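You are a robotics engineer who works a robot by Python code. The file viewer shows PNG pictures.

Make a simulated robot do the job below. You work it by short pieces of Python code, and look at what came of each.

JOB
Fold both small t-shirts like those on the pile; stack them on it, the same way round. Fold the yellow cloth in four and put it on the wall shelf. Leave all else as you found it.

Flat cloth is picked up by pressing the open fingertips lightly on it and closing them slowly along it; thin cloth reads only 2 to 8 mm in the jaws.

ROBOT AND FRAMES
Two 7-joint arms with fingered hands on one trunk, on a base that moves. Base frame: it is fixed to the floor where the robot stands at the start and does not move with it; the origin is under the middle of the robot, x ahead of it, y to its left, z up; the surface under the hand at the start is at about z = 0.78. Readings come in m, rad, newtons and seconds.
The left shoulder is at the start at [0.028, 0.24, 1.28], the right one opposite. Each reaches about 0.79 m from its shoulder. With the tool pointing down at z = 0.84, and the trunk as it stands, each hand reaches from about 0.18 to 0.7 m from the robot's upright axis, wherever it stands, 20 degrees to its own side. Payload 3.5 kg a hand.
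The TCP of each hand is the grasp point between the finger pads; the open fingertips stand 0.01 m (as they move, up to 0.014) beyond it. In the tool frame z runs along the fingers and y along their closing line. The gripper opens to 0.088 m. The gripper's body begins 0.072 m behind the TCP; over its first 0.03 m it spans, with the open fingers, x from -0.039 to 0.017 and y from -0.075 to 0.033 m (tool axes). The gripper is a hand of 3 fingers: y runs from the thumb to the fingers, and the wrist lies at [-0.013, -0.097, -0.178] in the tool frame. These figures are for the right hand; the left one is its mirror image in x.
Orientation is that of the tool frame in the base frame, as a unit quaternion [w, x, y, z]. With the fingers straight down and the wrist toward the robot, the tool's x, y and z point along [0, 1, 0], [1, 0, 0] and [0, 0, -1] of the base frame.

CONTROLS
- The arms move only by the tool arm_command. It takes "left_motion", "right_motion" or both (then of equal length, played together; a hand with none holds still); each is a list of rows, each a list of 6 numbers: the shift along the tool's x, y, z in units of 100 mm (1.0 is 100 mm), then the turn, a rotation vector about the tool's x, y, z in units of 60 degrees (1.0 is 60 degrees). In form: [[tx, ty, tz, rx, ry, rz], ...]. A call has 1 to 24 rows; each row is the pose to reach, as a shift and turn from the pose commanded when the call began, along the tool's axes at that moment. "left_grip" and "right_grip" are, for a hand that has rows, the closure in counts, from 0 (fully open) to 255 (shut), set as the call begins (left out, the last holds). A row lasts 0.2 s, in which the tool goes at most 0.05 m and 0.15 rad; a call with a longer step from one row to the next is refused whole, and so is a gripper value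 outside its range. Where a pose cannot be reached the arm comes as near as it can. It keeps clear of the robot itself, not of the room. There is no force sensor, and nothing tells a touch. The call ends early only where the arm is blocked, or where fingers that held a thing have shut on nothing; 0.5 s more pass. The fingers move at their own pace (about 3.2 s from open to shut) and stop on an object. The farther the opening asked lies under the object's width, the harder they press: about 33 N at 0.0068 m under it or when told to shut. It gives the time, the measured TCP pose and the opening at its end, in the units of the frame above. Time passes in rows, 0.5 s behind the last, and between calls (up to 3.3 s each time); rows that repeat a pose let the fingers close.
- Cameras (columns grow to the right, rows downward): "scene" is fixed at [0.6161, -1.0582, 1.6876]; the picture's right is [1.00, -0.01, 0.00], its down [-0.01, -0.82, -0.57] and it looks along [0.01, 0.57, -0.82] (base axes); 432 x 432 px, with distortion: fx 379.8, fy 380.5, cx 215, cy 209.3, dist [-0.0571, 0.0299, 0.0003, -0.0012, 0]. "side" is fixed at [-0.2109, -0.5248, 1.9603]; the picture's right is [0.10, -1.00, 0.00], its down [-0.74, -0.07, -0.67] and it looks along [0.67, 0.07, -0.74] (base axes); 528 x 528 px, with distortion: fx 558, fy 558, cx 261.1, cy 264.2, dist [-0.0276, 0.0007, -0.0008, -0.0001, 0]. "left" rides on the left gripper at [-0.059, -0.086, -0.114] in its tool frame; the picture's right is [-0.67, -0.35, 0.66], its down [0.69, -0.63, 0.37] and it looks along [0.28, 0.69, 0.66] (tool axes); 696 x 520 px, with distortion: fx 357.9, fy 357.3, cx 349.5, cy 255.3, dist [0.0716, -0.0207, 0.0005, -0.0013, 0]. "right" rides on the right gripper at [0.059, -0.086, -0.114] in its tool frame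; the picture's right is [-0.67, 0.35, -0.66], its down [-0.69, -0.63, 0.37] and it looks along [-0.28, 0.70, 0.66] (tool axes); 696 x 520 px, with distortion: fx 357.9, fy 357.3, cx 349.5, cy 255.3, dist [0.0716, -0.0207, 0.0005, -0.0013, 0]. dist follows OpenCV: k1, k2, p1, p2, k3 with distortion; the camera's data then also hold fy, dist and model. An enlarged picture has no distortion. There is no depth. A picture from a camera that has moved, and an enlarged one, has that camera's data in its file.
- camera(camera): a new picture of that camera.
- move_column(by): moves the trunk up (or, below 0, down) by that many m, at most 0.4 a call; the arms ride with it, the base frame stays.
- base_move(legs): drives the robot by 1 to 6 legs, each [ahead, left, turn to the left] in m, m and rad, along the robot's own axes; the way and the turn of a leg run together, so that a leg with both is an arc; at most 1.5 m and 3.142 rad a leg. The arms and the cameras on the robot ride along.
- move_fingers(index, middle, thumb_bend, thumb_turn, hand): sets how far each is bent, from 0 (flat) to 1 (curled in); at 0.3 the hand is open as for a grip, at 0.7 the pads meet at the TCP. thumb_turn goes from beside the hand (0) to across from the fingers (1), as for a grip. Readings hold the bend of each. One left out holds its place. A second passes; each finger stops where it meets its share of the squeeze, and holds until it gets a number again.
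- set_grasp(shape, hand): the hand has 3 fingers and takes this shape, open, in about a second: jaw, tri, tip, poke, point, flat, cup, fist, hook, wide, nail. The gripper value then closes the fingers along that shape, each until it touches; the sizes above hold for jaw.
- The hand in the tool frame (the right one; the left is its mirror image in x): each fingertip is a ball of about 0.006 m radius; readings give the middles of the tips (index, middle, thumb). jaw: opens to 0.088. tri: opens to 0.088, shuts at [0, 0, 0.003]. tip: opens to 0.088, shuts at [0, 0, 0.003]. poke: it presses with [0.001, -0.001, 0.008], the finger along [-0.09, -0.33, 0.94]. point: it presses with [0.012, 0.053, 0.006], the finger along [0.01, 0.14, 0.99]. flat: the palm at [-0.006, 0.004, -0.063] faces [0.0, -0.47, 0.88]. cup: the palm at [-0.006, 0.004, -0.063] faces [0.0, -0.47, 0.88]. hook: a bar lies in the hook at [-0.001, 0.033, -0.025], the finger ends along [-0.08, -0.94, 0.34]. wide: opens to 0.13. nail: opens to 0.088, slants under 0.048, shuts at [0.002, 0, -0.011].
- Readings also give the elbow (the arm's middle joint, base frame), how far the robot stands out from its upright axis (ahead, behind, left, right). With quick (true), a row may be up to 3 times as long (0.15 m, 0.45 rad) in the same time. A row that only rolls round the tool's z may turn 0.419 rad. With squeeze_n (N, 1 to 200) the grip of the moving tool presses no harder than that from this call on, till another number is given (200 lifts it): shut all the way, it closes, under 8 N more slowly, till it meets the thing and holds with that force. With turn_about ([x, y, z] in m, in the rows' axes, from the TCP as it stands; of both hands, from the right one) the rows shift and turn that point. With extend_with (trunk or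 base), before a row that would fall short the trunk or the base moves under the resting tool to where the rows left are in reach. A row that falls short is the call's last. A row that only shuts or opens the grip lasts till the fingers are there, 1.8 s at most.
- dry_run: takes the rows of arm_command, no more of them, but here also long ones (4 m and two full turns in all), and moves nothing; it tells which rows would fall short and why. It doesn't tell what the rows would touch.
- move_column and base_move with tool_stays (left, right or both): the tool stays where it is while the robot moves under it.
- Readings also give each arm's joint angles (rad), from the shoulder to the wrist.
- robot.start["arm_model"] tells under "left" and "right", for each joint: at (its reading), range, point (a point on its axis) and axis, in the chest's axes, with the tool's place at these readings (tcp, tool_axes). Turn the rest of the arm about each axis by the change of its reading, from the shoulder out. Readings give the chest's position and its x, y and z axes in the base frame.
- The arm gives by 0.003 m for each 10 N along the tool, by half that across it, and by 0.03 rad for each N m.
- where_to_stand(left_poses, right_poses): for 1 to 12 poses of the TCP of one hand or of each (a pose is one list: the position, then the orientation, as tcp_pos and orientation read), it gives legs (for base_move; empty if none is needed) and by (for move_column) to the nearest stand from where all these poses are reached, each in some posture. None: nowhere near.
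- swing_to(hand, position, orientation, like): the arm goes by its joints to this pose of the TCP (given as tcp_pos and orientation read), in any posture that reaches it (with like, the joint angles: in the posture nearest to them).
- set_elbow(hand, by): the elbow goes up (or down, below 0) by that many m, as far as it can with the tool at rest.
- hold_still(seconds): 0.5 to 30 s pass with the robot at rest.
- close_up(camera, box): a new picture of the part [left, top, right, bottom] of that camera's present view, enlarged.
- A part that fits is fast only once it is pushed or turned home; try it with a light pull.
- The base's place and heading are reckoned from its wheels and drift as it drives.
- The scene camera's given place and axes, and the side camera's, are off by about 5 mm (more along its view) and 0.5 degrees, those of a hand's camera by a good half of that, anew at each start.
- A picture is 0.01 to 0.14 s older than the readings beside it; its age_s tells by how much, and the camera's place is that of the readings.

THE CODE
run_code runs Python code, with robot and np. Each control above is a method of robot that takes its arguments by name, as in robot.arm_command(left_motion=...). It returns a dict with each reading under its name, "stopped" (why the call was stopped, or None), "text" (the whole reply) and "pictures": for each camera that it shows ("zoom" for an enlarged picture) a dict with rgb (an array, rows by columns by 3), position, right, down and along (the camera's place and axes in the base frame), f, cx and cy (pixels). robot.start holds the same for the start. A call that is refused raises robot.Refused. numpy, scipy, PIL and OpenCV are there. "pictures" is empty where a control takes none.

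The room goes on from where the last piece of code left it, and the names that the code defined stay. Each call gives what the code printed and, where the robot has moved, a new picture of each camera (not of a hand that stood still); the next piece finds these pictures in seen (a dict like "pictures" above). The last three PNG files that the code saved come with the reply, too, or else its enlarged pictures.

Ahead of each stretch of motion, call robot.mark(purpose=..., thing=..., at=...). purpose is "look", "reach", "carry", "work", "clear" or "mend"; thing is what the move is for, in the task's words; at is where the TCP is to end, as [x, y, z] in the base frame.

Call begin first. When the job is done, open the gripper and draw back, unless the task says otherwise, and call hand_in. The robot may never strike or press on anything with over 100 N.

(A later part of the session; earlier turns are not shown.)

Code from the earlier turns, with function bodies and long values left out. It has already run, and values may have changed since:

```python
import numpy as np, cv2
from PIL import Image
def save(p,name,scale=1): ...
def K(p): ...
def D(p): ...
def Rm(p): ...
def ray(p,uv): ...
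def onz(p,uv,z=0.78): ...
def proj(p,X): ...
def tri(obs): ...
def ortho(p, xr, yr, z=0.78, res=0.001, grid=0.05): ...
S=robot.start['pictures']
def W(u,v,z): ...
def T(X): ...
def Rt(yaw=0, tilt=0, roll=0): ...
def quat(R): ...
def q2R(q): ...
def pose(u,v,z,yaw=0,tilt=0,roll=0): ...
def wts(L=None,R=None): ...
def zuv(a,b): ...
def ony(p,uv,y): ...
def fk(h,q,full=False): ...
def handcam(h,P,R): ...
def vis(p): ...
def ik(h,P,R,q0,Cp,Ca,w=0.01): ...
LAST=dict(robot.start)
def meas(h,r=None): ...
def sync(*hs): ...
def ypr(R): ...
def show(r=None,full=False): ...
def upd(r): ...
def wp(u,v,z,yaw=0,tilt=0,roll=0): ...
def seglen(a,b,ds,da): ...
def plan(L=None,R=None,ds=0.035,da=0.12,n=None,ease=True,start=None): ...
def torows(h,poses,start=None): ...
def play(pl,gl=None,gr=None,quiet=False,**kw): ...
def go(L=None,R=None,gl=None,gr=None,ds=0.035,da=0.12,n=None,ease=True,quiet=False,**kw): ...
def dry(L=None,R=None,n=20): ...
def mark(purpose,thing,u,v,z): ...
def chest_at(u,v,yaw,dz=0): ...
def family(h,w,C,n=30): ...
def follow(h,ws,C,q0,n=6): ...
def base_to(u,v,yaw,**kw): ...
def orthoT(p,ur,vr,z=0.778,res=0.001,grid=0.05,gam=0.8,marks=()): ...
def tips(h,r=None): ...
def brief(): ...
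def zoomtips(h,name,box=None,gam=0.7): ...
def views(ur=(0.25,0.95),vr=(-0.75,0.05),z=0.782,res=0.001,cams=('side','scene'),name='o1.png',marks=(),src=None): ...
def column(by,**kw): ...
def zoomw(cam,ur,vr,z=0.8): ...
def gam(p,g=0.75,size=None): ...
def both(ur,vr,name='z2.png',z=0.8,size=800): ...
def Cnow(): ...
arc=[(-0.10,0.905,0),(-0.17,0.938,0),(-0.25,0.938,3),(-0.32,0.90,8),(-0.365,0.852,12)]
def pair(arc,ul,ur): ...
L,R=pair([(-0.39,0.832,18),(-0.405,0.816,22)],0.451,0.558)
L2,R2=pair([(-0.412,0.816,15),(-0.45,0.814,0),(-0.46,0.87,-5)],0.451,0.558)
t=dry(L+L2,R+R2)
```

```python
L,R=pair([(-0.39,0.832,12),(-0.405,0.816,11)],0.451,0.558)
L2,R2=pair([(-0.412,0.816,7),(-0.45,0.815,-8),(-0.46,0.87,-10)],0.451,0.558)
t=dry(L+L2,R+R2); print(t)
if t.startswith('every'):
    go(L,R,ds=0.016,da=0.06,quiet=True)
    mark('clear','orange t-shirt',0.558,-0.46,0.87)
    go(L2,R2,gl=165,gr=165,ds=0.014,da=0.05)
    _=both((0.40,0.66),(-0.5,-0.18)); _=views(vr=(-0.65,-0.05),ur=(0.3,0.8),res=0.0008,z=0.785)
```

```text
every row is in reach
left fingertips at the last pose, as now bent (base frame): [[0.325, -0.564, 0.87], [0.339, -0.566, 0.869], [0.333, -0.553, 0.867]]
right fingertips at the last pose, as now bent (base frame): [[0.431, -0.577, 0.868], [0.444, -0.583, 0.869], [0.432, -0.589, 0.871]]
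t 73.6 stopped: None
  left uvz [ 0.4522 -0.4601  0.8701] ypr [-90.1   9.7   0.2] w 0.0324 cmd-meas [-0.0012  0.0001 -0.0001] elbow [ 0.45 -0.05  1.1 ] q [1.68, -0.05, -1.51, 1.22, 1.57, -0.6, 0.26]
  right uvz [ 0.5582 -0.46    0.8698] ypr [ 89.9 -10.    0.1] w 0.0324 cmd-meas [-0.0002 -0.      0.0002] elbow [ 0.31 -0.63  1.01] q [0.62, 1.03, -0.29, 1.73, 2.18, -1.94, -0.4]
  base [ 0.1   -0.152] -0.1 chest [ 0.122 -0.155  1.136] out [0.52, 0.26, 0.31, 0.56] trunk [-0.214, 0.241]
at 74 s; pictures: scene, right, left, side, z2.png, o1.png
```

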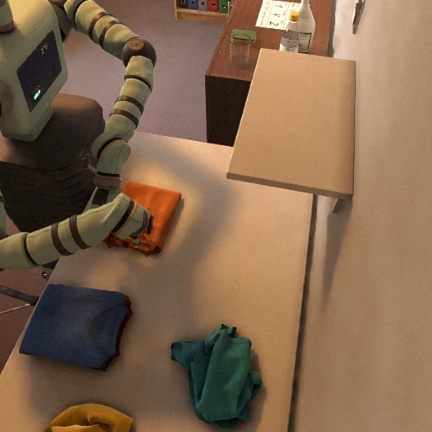

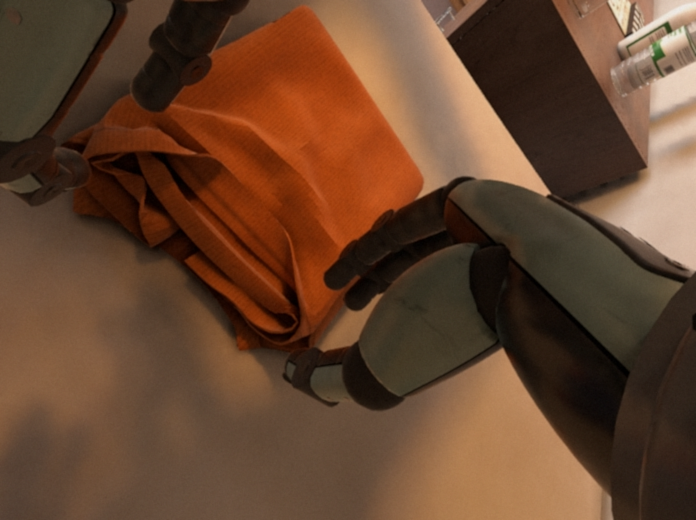

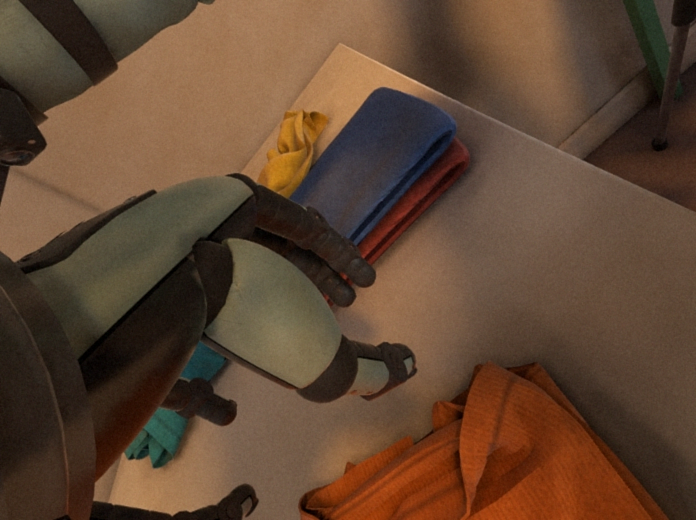

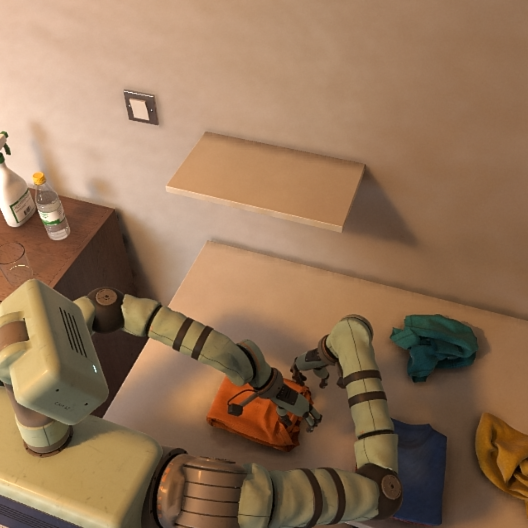

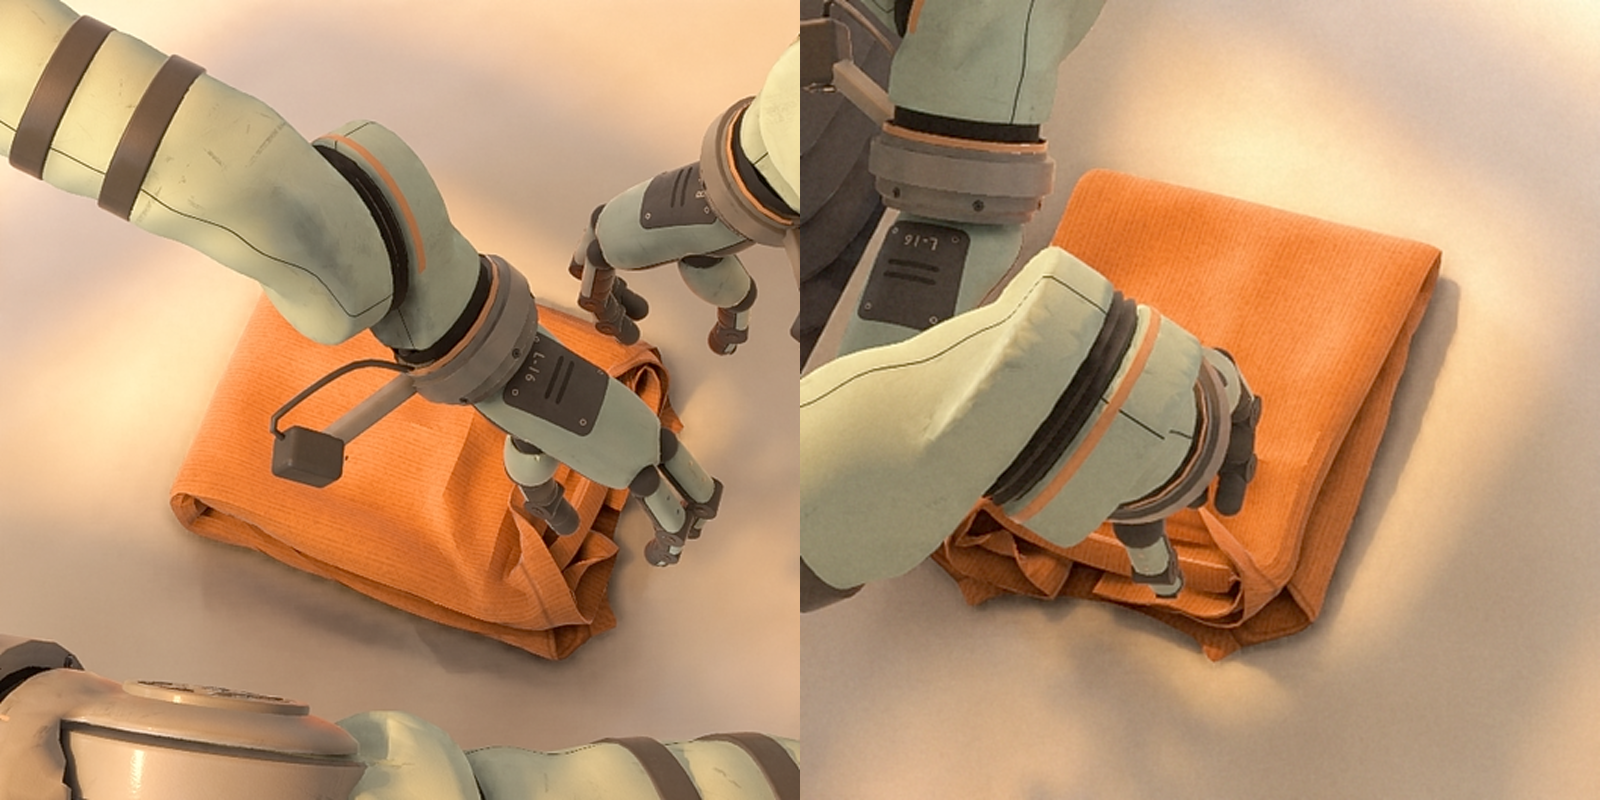

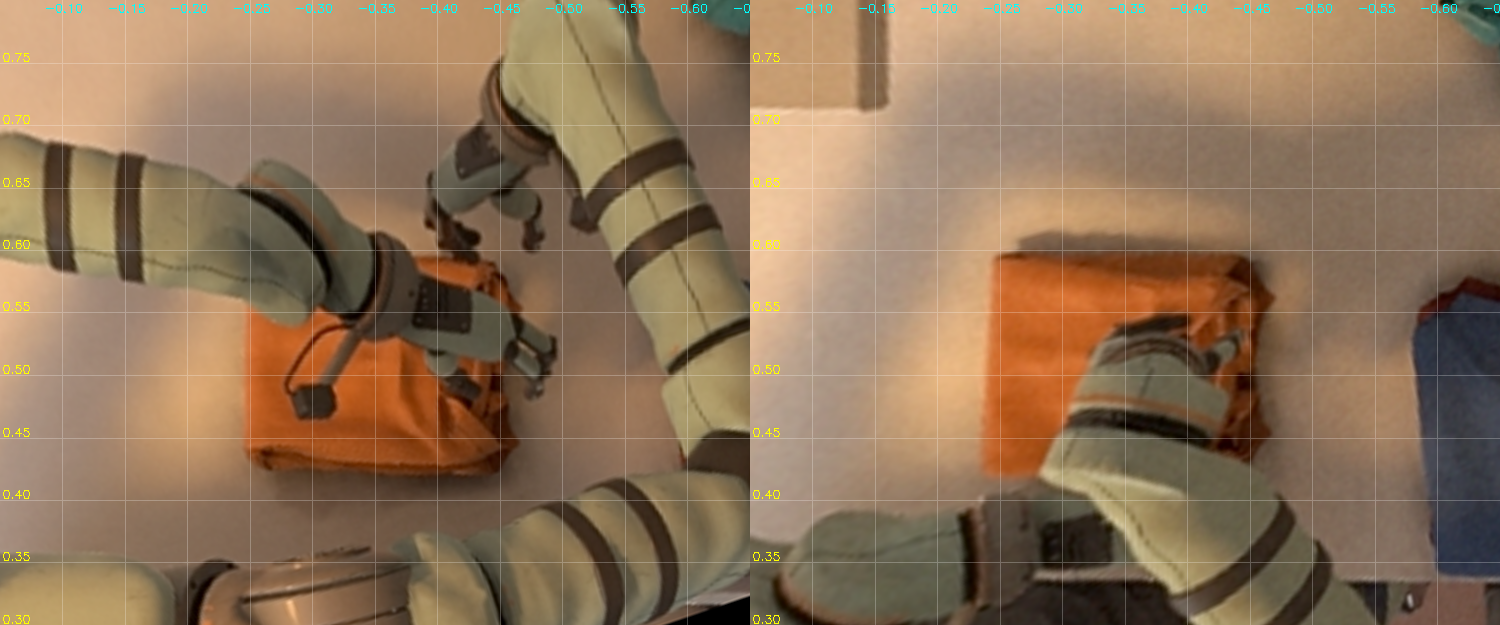

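```python
X,e=tri([(S['scene'],(205.6,75.6)),(S['side'],(35,308))]); print('cabinet corner',T(X).round(3),e)
mark('reach','orange t-shirt',0.508,-0.262,0.79)
L=[wp(0.45,-0.36,0.91,-85,5),wp(0.44,-0.10,0.92,-65,0),wp(0.46,0.0,0.92,-45,0)]; R=[wp(0.55,-0.43,0.875,90,-8),wp(0.515,-0.29,0.865,90,0),wp(0.508,-0.262,0.835,90,0)]
t=dry(L,R); print(t)
if t.startswith('every'):
    go(L,R,gr=90,ds=0.04)
    a=orthoT(robot.camera(camera='right')['pictures']['right'],(0.38,0.64),(-0.46,-0.18),z=0.795,res=0.0004,marks=tips('right'))
    Image.fromarray(a).save('o2.png'); _=both((0.40,0.66),(-0.5,-0.18))
```

```text
cabinet corner [0.551 0.27  0.828] [0.005799236047912727, 0.0057992360479129125]
left hand would fall short: row 19, 20 (row 19: joint 3, 4 at its end (1 is at the shoulder); short by 0.023 m and 0.087 rad; another posture of the arm reaches the last pose; with extend_with the robot looks for a place from which the rows are in reach)
left fingertips at the last pose, as now bent (base frame): [[0.455, -0.127, 0.917], [0.467, -0.121, 0.917], [0.436, -0.088, 0.918]]
right fingertips at the last pose, as now bent (base frame): [[0.434, -0.35, 0.832], [0.447, -0.354, 0.832], [0.428, -0.395, 0.833]]
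at 74 s; pictures: scene, side
```

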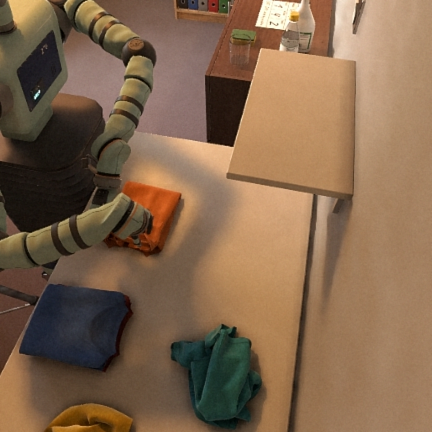

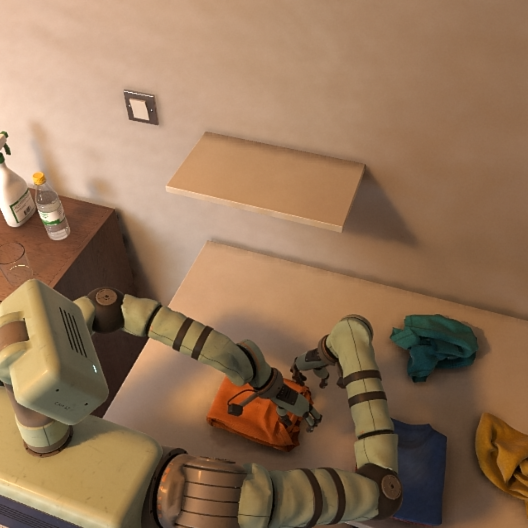

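```python
L=[wp(0.46,-0.36,0.90,-88,5),wp(0.50,-0.10,0.91,-75,0),wp(0.54,-0.02,0.90,-60,0)]
t=dry(L,R); print(t)
if t.startswith('every'):
    go(L,R,gr=90,ds=0.04)
    a=orthoT(robot.camera(camera='right')['pictures']['right'],(0.38,0.64),(-0.46,-0.18),z=0.795,res=0.0004,marks=tips('right'))
    Image.fromarray(a).save('o2.png'); _=both((0.40,0.66),(-0.5,-0.18))
```

```text
every row is in reach
left fingertips at the last pose, as now bent (base frame): [[0.522, -0.166, 0.897], [0.536, -0.163, 0.897], [0.515, -0.124, 0.898]]
right fingertips at the last pose, as now bent (base frame): [[0.434, -0.35, 0.832], [0.447, -0.354, 0.832], [0.428, -0.395, 0.833]]
t 77.4 stopped: None
  left uvz [ 0.5403 -0.0203  0.9   ] ypr [-59.8   0.2  -0.3] w 0.0324 cmd-meas [-0.0003  0.0003  0.    ] elbow [0.38 0.31 1.19] q [1.59, 1.29, -1.65, 2.17, 1.5, -0.63, 0.45]
  right uvz [ 0.5085 -0.2621  0.8347] ypr [89.8  0.  -0.1] w 0.0547 cmd-meas [-0.0005  0.0001  0.0003] elbow [ 0.32 -0.55  0.93] q [0.61, 0.69, -0.48, 1.99, 1.81, -1.72, -0.13]
  base [ 0.1   -0.152] -0.1 chest [ 0.122 -0.152  1.136] out [0.48, 0.26, 0.53, 0.48] trunk [-0.214, 0.241]
at 77 s; pictures: scene, right, left, side, o2.png, z2.png
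```

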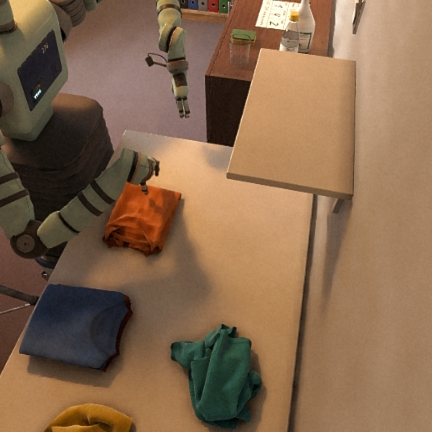

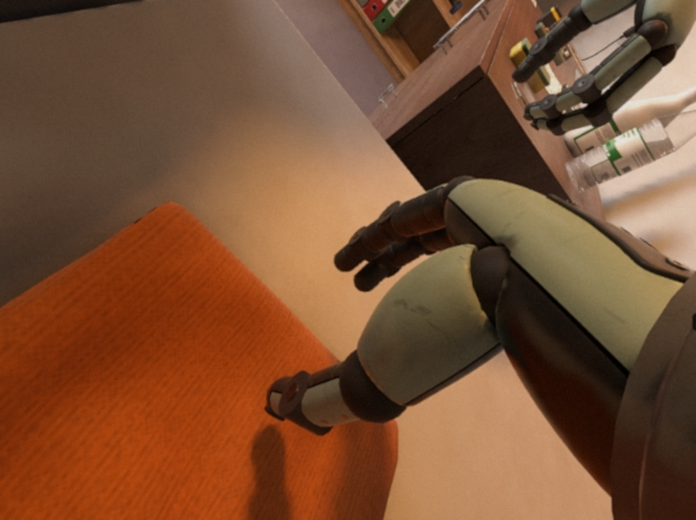

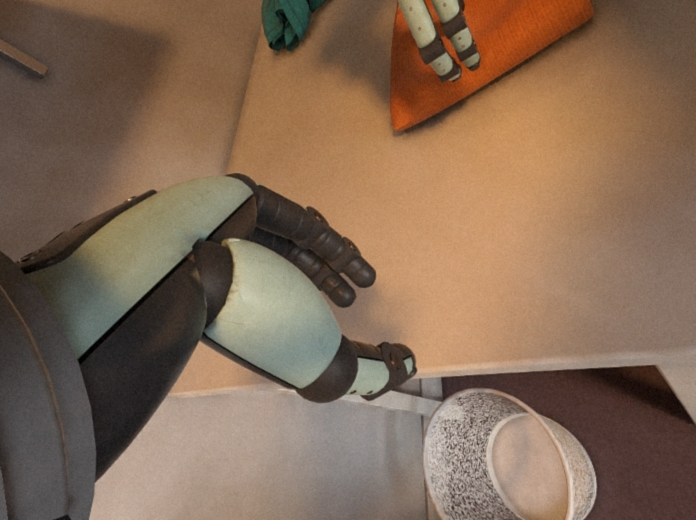

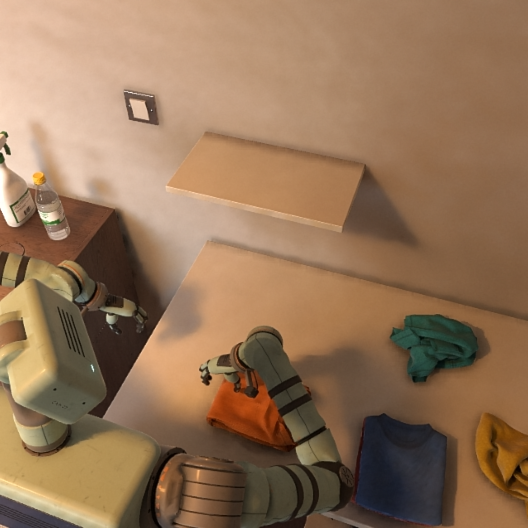

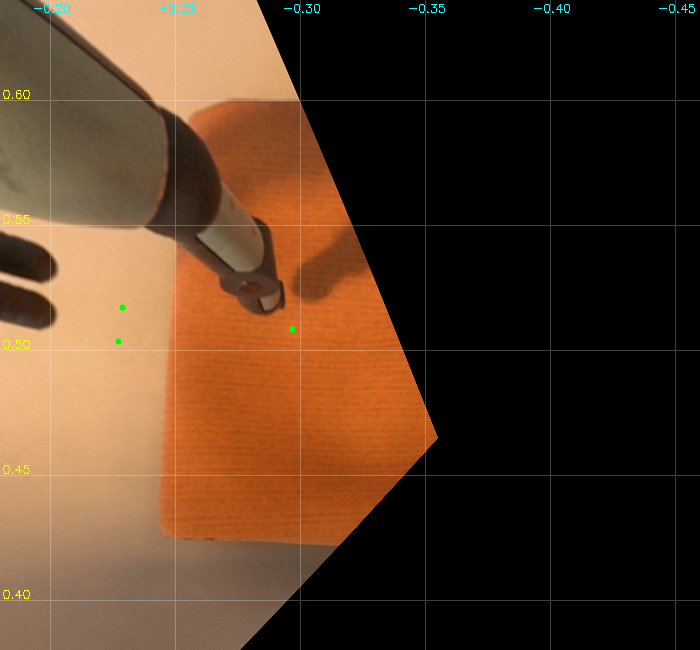

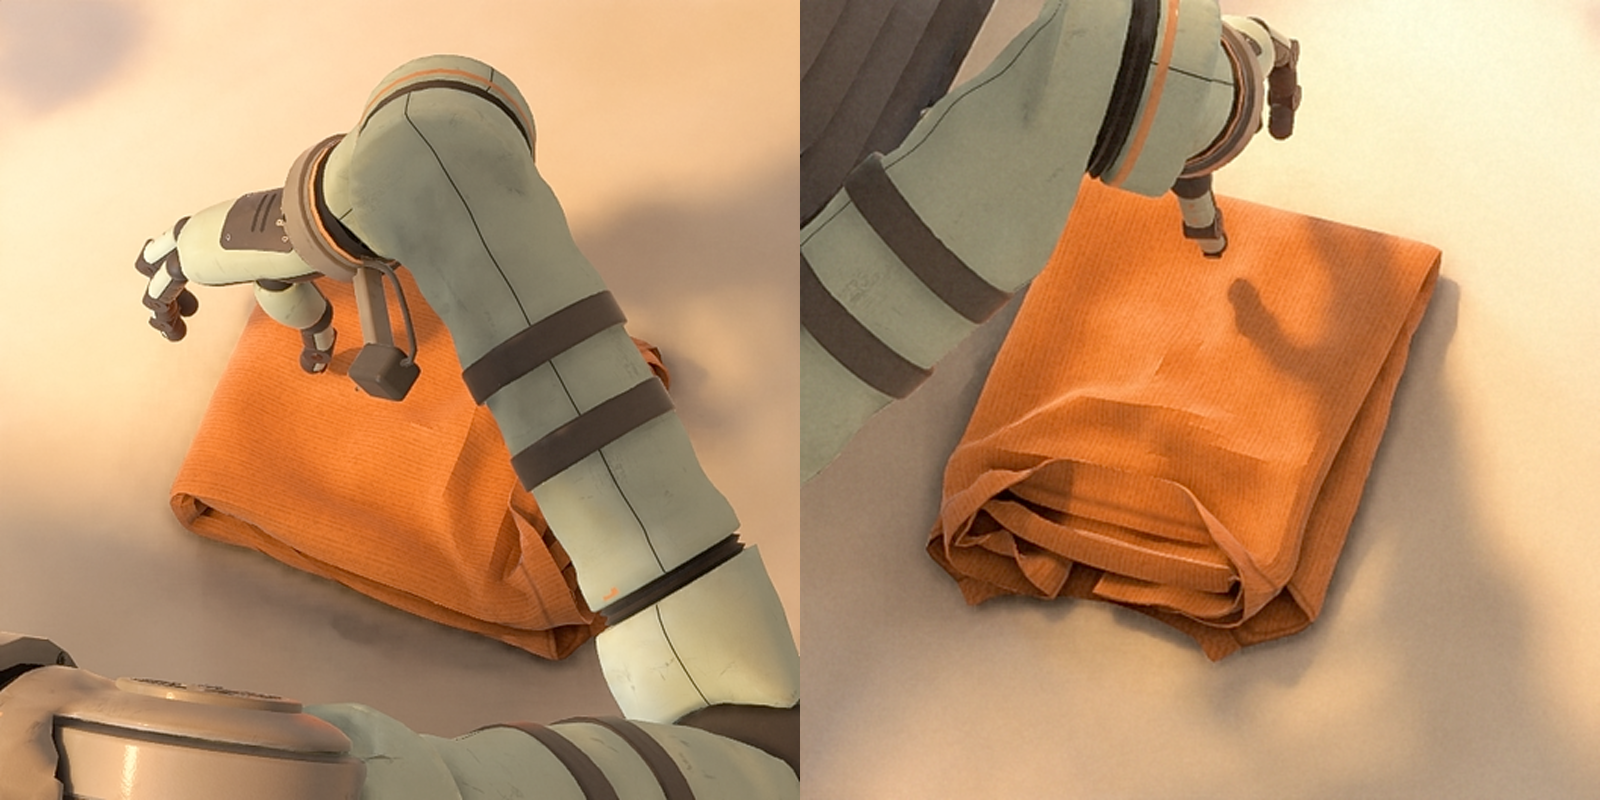

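```python
go(R=[wp(0.509,-0.262,0.788,88)],n=4,quiet=True); brief()
go(R=[wp(0.509,-0.262,0.788,88)],gr=255,n=9,quiet=True); brief()
mark('carry','orange t-shirt',0.39,-0.692,0.84)
go(R=[wp(0.509,-0.265,0.83,88),wp(0.509,-0.29,0.89,88)],ds=0.02)
Image.fromarray(zoomtips('right',None,[100,180,520,520])).save('z1.png')
_=both((0.40,0.66),(-0.5,-0.18),z=0.84)
```

```text
l z 0.9001 d 0.0001 w 0.0324 tips [[0.0211, 0.0028], [0.022, 0.0028], [-0.0226, 0.0021]] | r z 0.7934 d 0.0054 w 0.0562 tips [[0.0349, 0.0031], [0.0333, 0.0027], [-0.0364, 0.0018]]
l z 0.9004 d 0.0004 w 0.0324 tips [[0.0211, 0.0028], [0.022, 0.0028], [-0.0226, 0.0021]] | r z 0.7935 d 0.0055 w 0.0000 tips [[-0.0093, -0.0005], [-0.0052, 0.0007], [-0.0191, 0.002]]
t 85.3 stopped: None
  left uvz [ 0.5404 -0.0204  0.9003] ypr [-59.9   0.2  -0.3] w 0.0324 cmd-meas [-0.0004  0.0004 -0.0003] elbow [0.38 0.31 1.19] q [1.62, 1.29, -1.68, 2.16, 1.49, -0.61, 0.45]
  right uvz [ 0.5093 -0.2902  0.8903] ypr [88.1 -0.   0.1] w 0.0 cmd-meas [-0.0003  0.0002 -0.0003] elbow [ 0.33 -0.58  0.96] q [0.67, 0.82, -0.41, 2.06, 1.98, -1.76, -0.02]
  base [ 0.1   -0.152] -0.1 chest [ 0.122 -0.152  1.136] out [0.48, 0.26, 0.53, 0.5] trunk [-0.214, 0.241]
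at 87 s; pictures: scene, right, side, z1.png, z2.png
```

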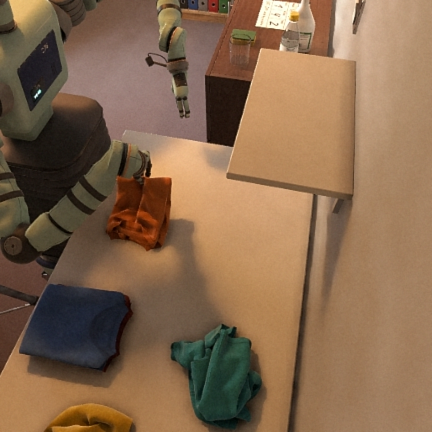

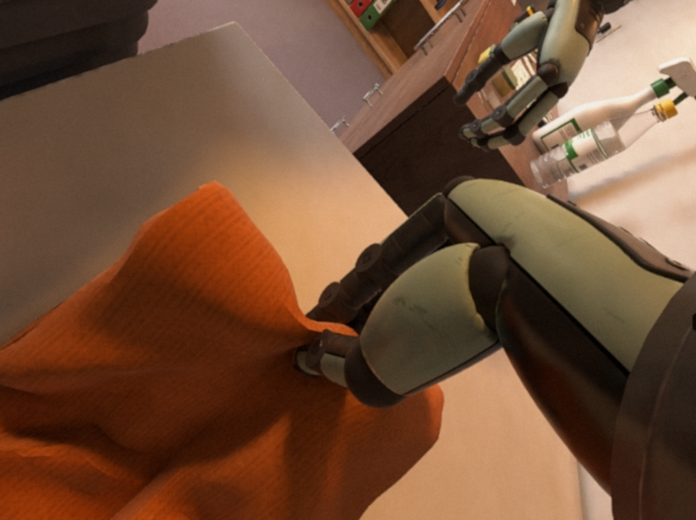

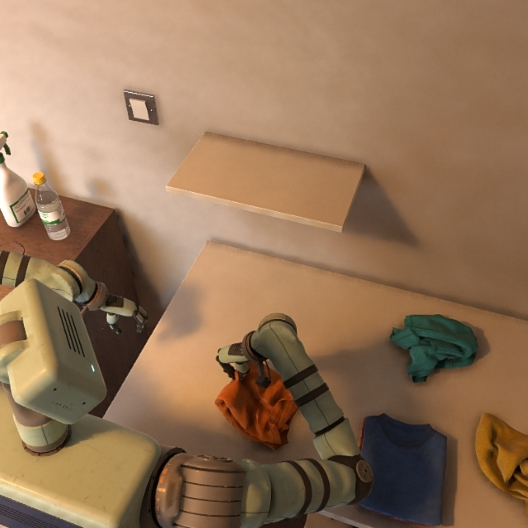

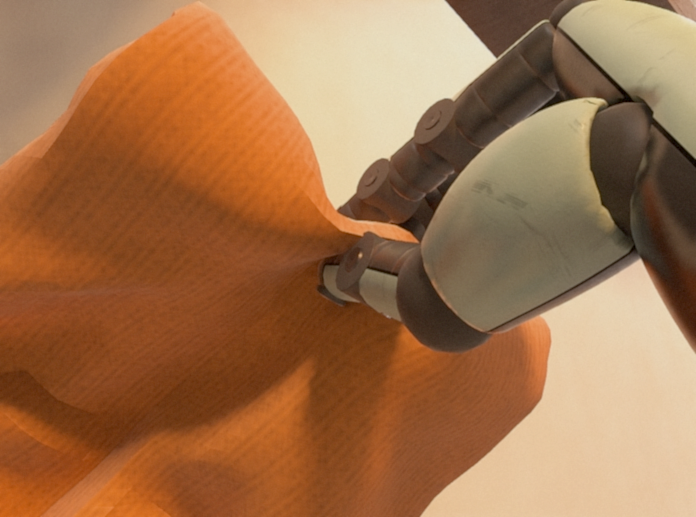

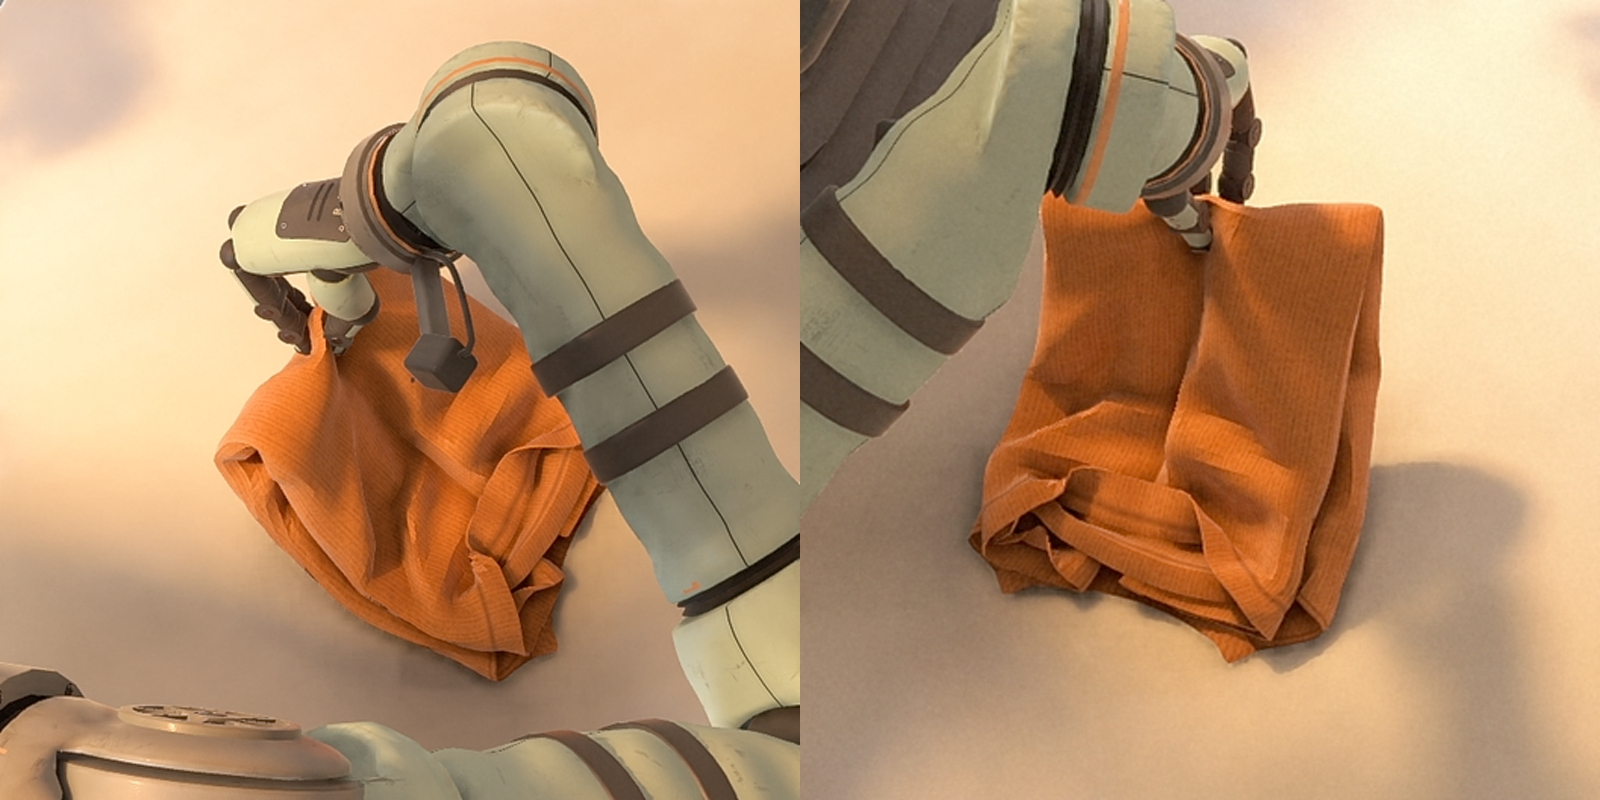

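```python
R=[wp(0.515,-0.34,0.97,86),wp(0.53,-0.41,1.04,75,5),wp(0.58,-0.55,1.06,35,12),wp(0.605,-0.675,1.055,4,18)]
follow('right',R+[wp(0.57,-0.678,1.0,4,22),wp(0.47,-0.686,0.93,4,28),wp(0.385,-0.692,0.845,4,32)],Cnow(),LAST['right_joint angles'])
t=dry(R=R); print(t)
if t.startswith('every'):
    go(R=R,ds=0.03,da=0.1)
    _=both((0.40,0.70),(-0.85,-0.52),z=0.92)
```

```text
right [ 0.52 -0.34  0.97] [86. -0.  0.] q [ 0.75  1.03 -0.28  2.07  2.26 -1.81  0.02] err 0.000 elbow [ 0.34 -0.62  1.02] margin 0.44
   right [ 0.53 -0.41  1.04] [75.  5.  0.] q [ 0.68  1.21 -0.04  1.97  2.45 -1.8   0.03] err 0.000 elbow [ 0.3  -0.65  1.06] margin 0.42
   right [ 0.58 -0.55  1.06] [35. 12.  0.] q [ 0.39  1.22  0.37  1.82  2.11 -1.67  0.22] err 0.000 elbow [ 0.25 -0.67  1.05] margin 0.69
   right [ 0.6  -0.68  1.06] [ 4. 18.  0.] q [ 0.29  1.15  0.54  1.71  1.67 -1.52  0.37] err 0.000 elbow [ 0.23 -0.67  1.03] margin 0.81
   right [ 0.57 -0.68  1.  ] [ 4. 22. -0.] q [ 0.11  0.94  0.68  1.85  1.59 -1.44  0.23] err 0.000 elbow [ 0.18 -0.64  0.97] margin 0.67
   right [ 0.47 -0.69  0.93] [ 4. 28. -0.] q [-0.16  0.57  0.92  2.01  1.69 -1.37 -0.13] err 0.000 elbow [ 0.09 -0.57  0.9 ] margin 0.50
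   right [ 0.38 -0.69  0.84] [ 4. 32. -0.] q [-0.26  0.27  1.06  1.93  1.9  -1.4  -0.59] err 0.000 elbow [ 0.05 -0.49  0.87] margin 0.58
every row is in reach
right fingertips at the last pose, as now bent (base frame): [[0.427, -0.792, 1.053], [0.428, -0.805, 1.052], [0.417, -0.796, 1.049]]
t 96.7 stopped: None
  left uvz [ 0.5405 -0.0213  0.9002] ypr [-59.9   0.2  -0.3] w 0.0324 cmd-meas [-0.0005  0.0013 -0.0002] elbow [0.38 0.31 1.19] q [1.62, 1.29, -1.68, 2.16, 1.49, -0.61, 0.45]
  right uvz [ 0.6054 -0.6754  1.0548] ypr [ 4.1 18.1 -0.2] w 0.0 cmd-meas [-0.0004  0.0004  0.0002] elbow [ 0.21 -0.68  1.04] q [0.24, 1.22, 0.51, 1.72, 1.68, -1.44, 0.38]
  base [ 0.1   -0.152] -0.1 chest [ 0.122 -0.153  1.136] out [0.53, 0.26, 0.53, 0.61] trunk [-0.214, 0.241]
at 98 s; pictures: scene, right, side, z2.png
```

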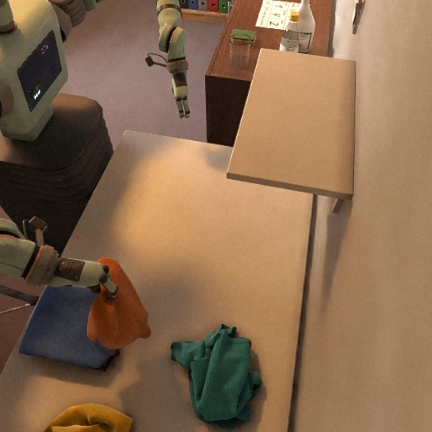

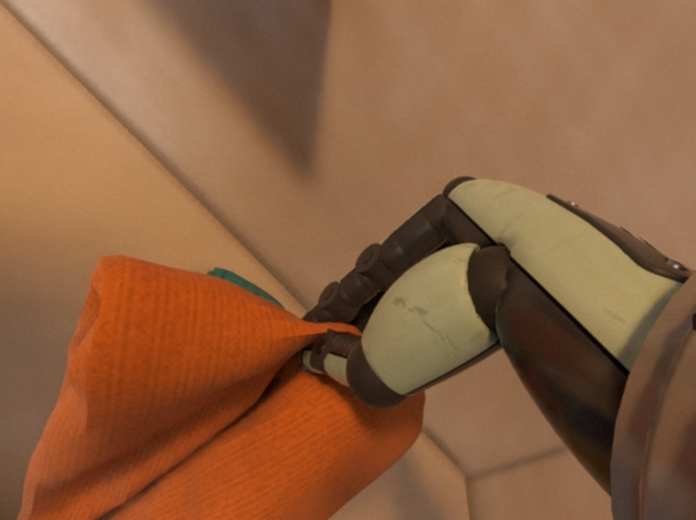

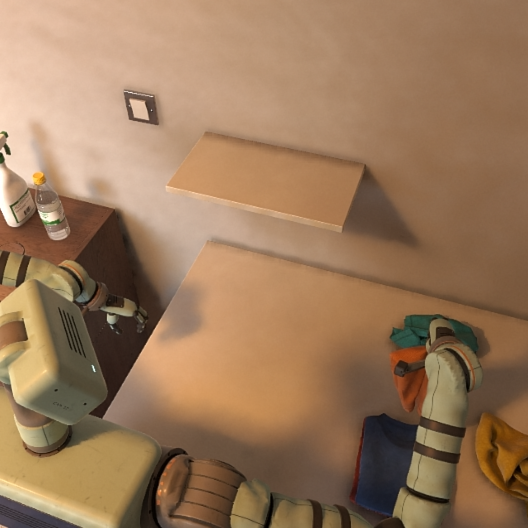

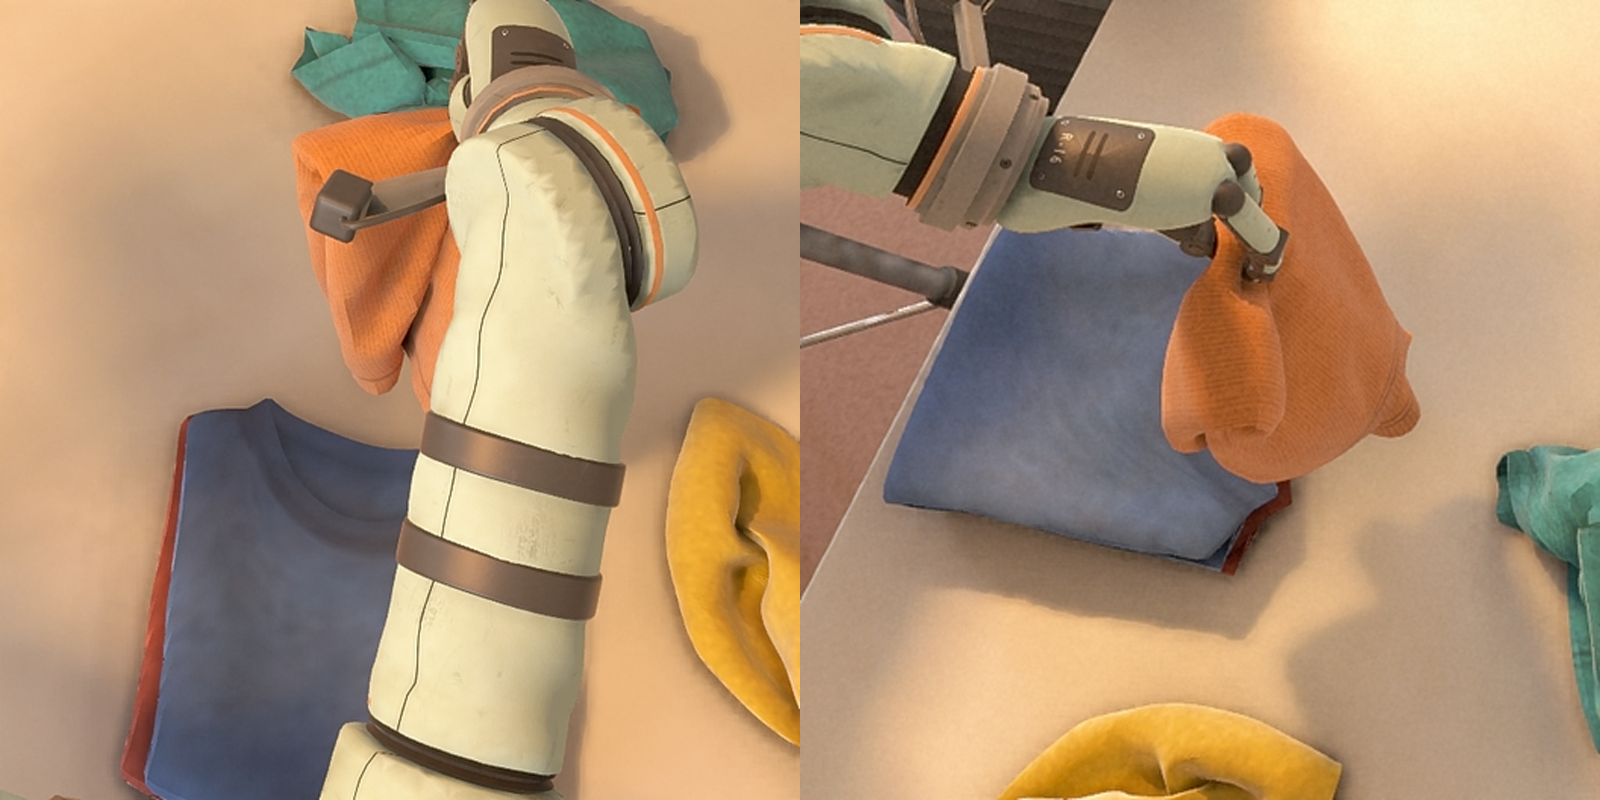

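```python
p=robot.camera(camera='left')['pictures']['left']
print(proj(p,[W(0.6,-0.675,1.05),W(0.6,-0.675,0.85),W(0.45,-0.68,0.82)]))
Image.fromarray(gam(p)).save('z1.png')
```

```text
[[ 238.28307185 -314.183955  ]
 [ 361.14183498 -115.60855832]
 [ 473.85644816 -203.10566261]]
at 98 s; pictures: z1.png
```

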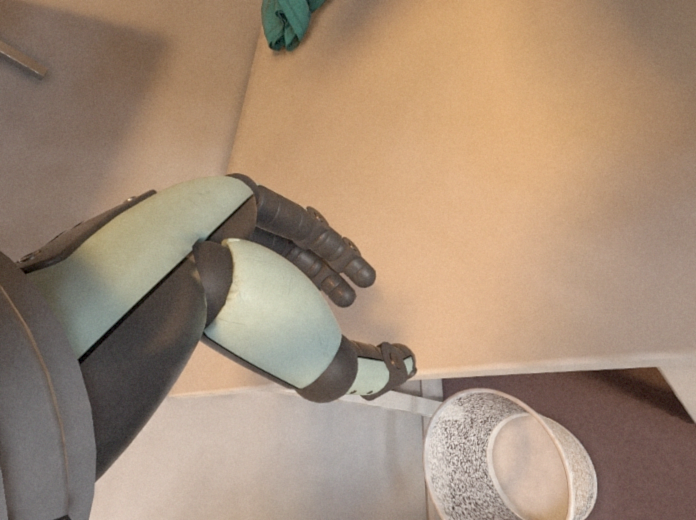

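```python
R=[wp(0.625,-0.673,1.035,4,20),wp(0.618,-0.674,1.005,4,22),wp(0.565,-0.678,0.972,4,26),wp(0.49,-0.684,0.925,4,30)]
t=dry(R=R); print(t)
if t.startswith('every'):
    go(R=R,ds=0.02,da=0.1)
    _=both((0.33,0.66),(-0.85,-0.52),z=0.86)
```

```text
every row is in reach
right fingertips at the last pose, as now bent (base frame): [[0.313, -0.774, 0.921], [0.316, -0.788, 0.921], [0.305, -0.78, 0.916]]
t 100.3 stopped: None
  left uvz [ 0.5403 -0.0211  0.9001] ypr [-59.9   0.2  -0.3] w 0.0324 cmd-meas [-0.0003  0.0011 -0.0001] elbow [0.38 0.31 1.19] q [1.62, 1.29, -1.68, 2.16, 1.5, -0.61, 0.45]
  right uvz [ 0.4902 -0.6836  0.9255] ypr [ 3.8 30.2  0.3] w 0.0 cmd-meas [-0.0002 -0.0004 -0.0005] elbow [ 0.08 -0.59  0.92] q [-0.21, 0.65, 0.82, 1.99, 1.65, -1.16, -0.16]
  base [ 0.1   -0.152] -0.1 chest [ 0.121 -0.153  1.136] out [0.48, 0.26, 0.53, 0.61] trunk [-0.214, 0.241]
at 101 s; pictures: scene, right, side, z2.png
```

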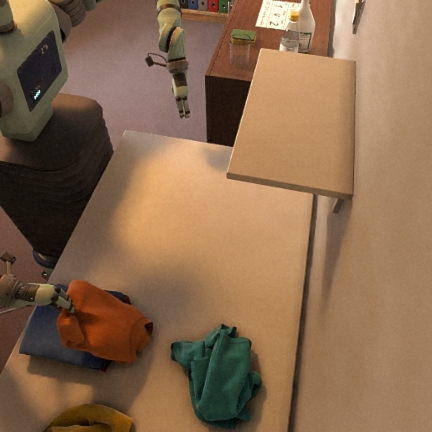

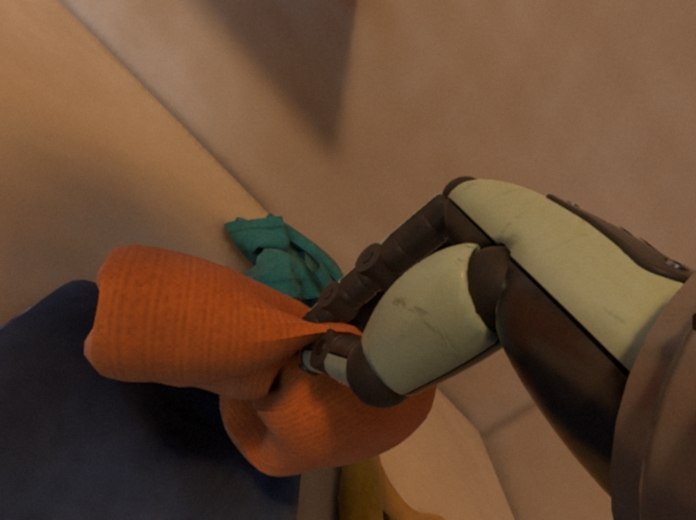

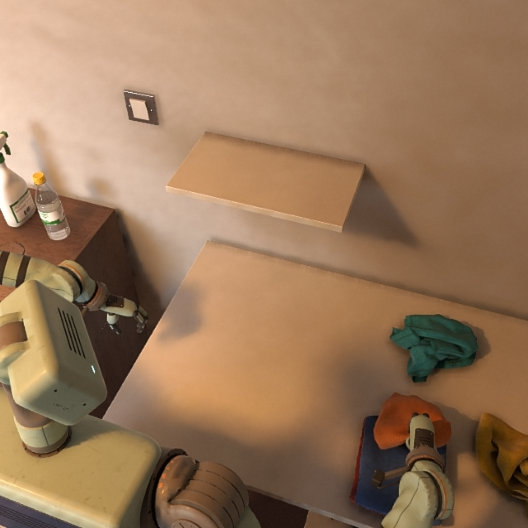

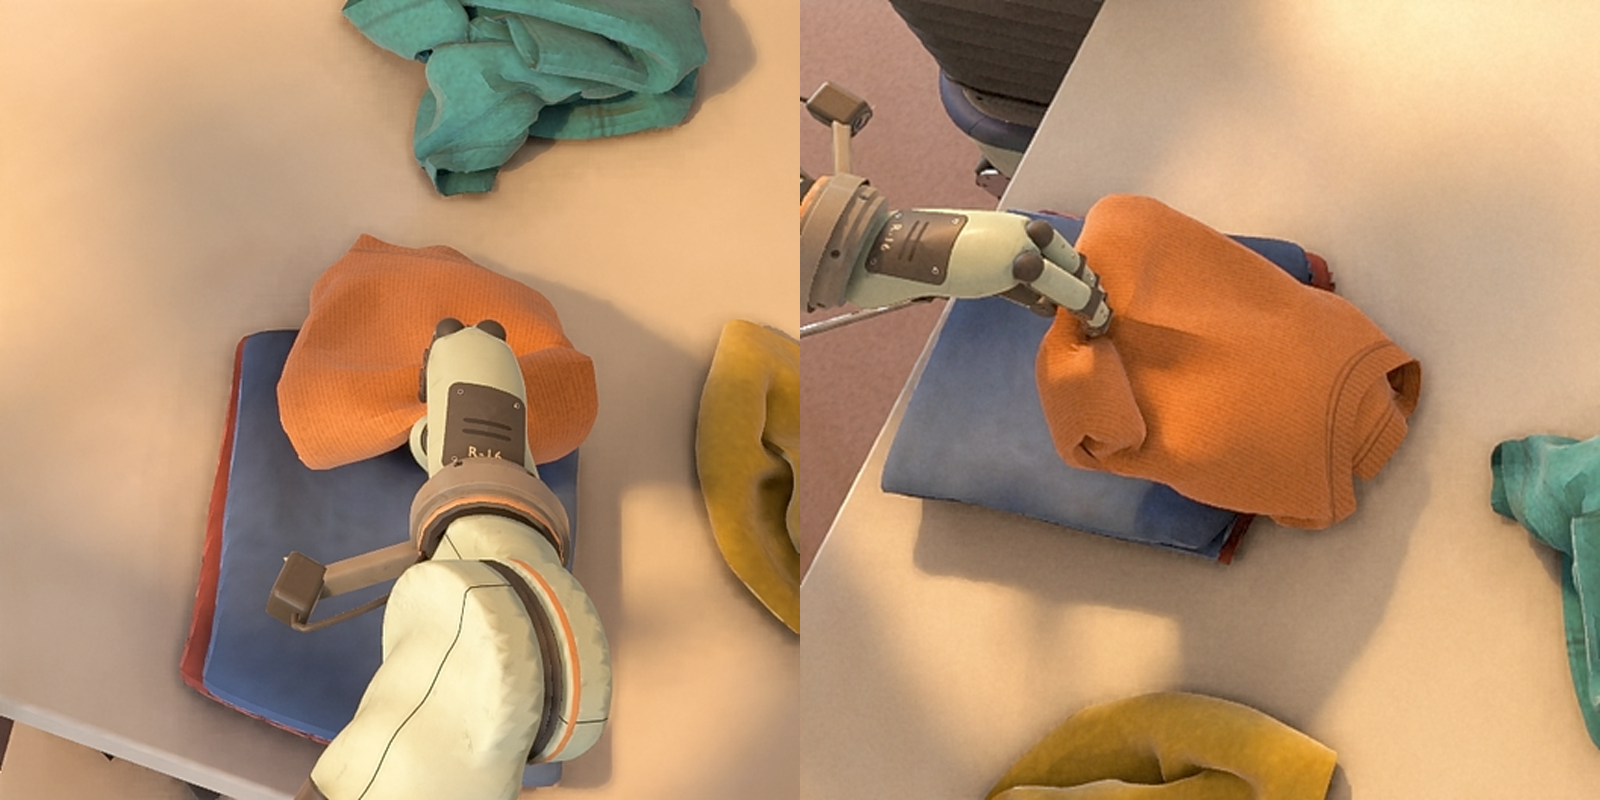

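```python
R=[wp(0.43,-0.688,0.895,4,32),wp(0.388,-0.691,0.862,4,34)]
t=dry(R=R); print(t)
if t.startswith('every'):
    go(R=R,ds=0.018,da=0.1)
    _=both((0.33,0.62),(-0.83,-0.55),z=0.84); _=views(ur=(0.28,0.68),vr=(-0.88,-0.5),z=0.835,res=0.0005)
```

```text
every row is in reach
right fingertips at the last pose, as now bent (base frame): [[0.213, -0.758, 0.858], [0.216, -0.771, 0.858], [0.205, -0.763, 0.852]]
t 103.4 stopped: None
  left uvz [ 0.5404 -0.0209  0.9   ] ypr [-59.9   0.2  -0.3] w 0.0324 cmd-meas [-0.0004  0.0009  0.    ] elbow [0.38 0.3  1.19] q [1.62, 1.29, -1.68, 2.16, 1.5, -0.61, 0.44]
  right uvz [ 0.3884 -0.6907  0.862 ] ypr [ 3.7 33.6  0.3] w 0.0 cmd-meas [-0.0004 -0.0003  0.    ] elbow [ 0.01 -0.52  0.9 ] q [-0.4, 0.36, 0.95, 1.97, 1.94, -1.18, -0.61]
  base [ 0.1   -0.152] -0.1 chest [ 0.12  -0.153  1.136] out [0.48, 0.26, 0.53, 0.62] trunk [-0.214, 0.241]
at 106 s; pictures: scene, right, side, z2.png, o1.png
```

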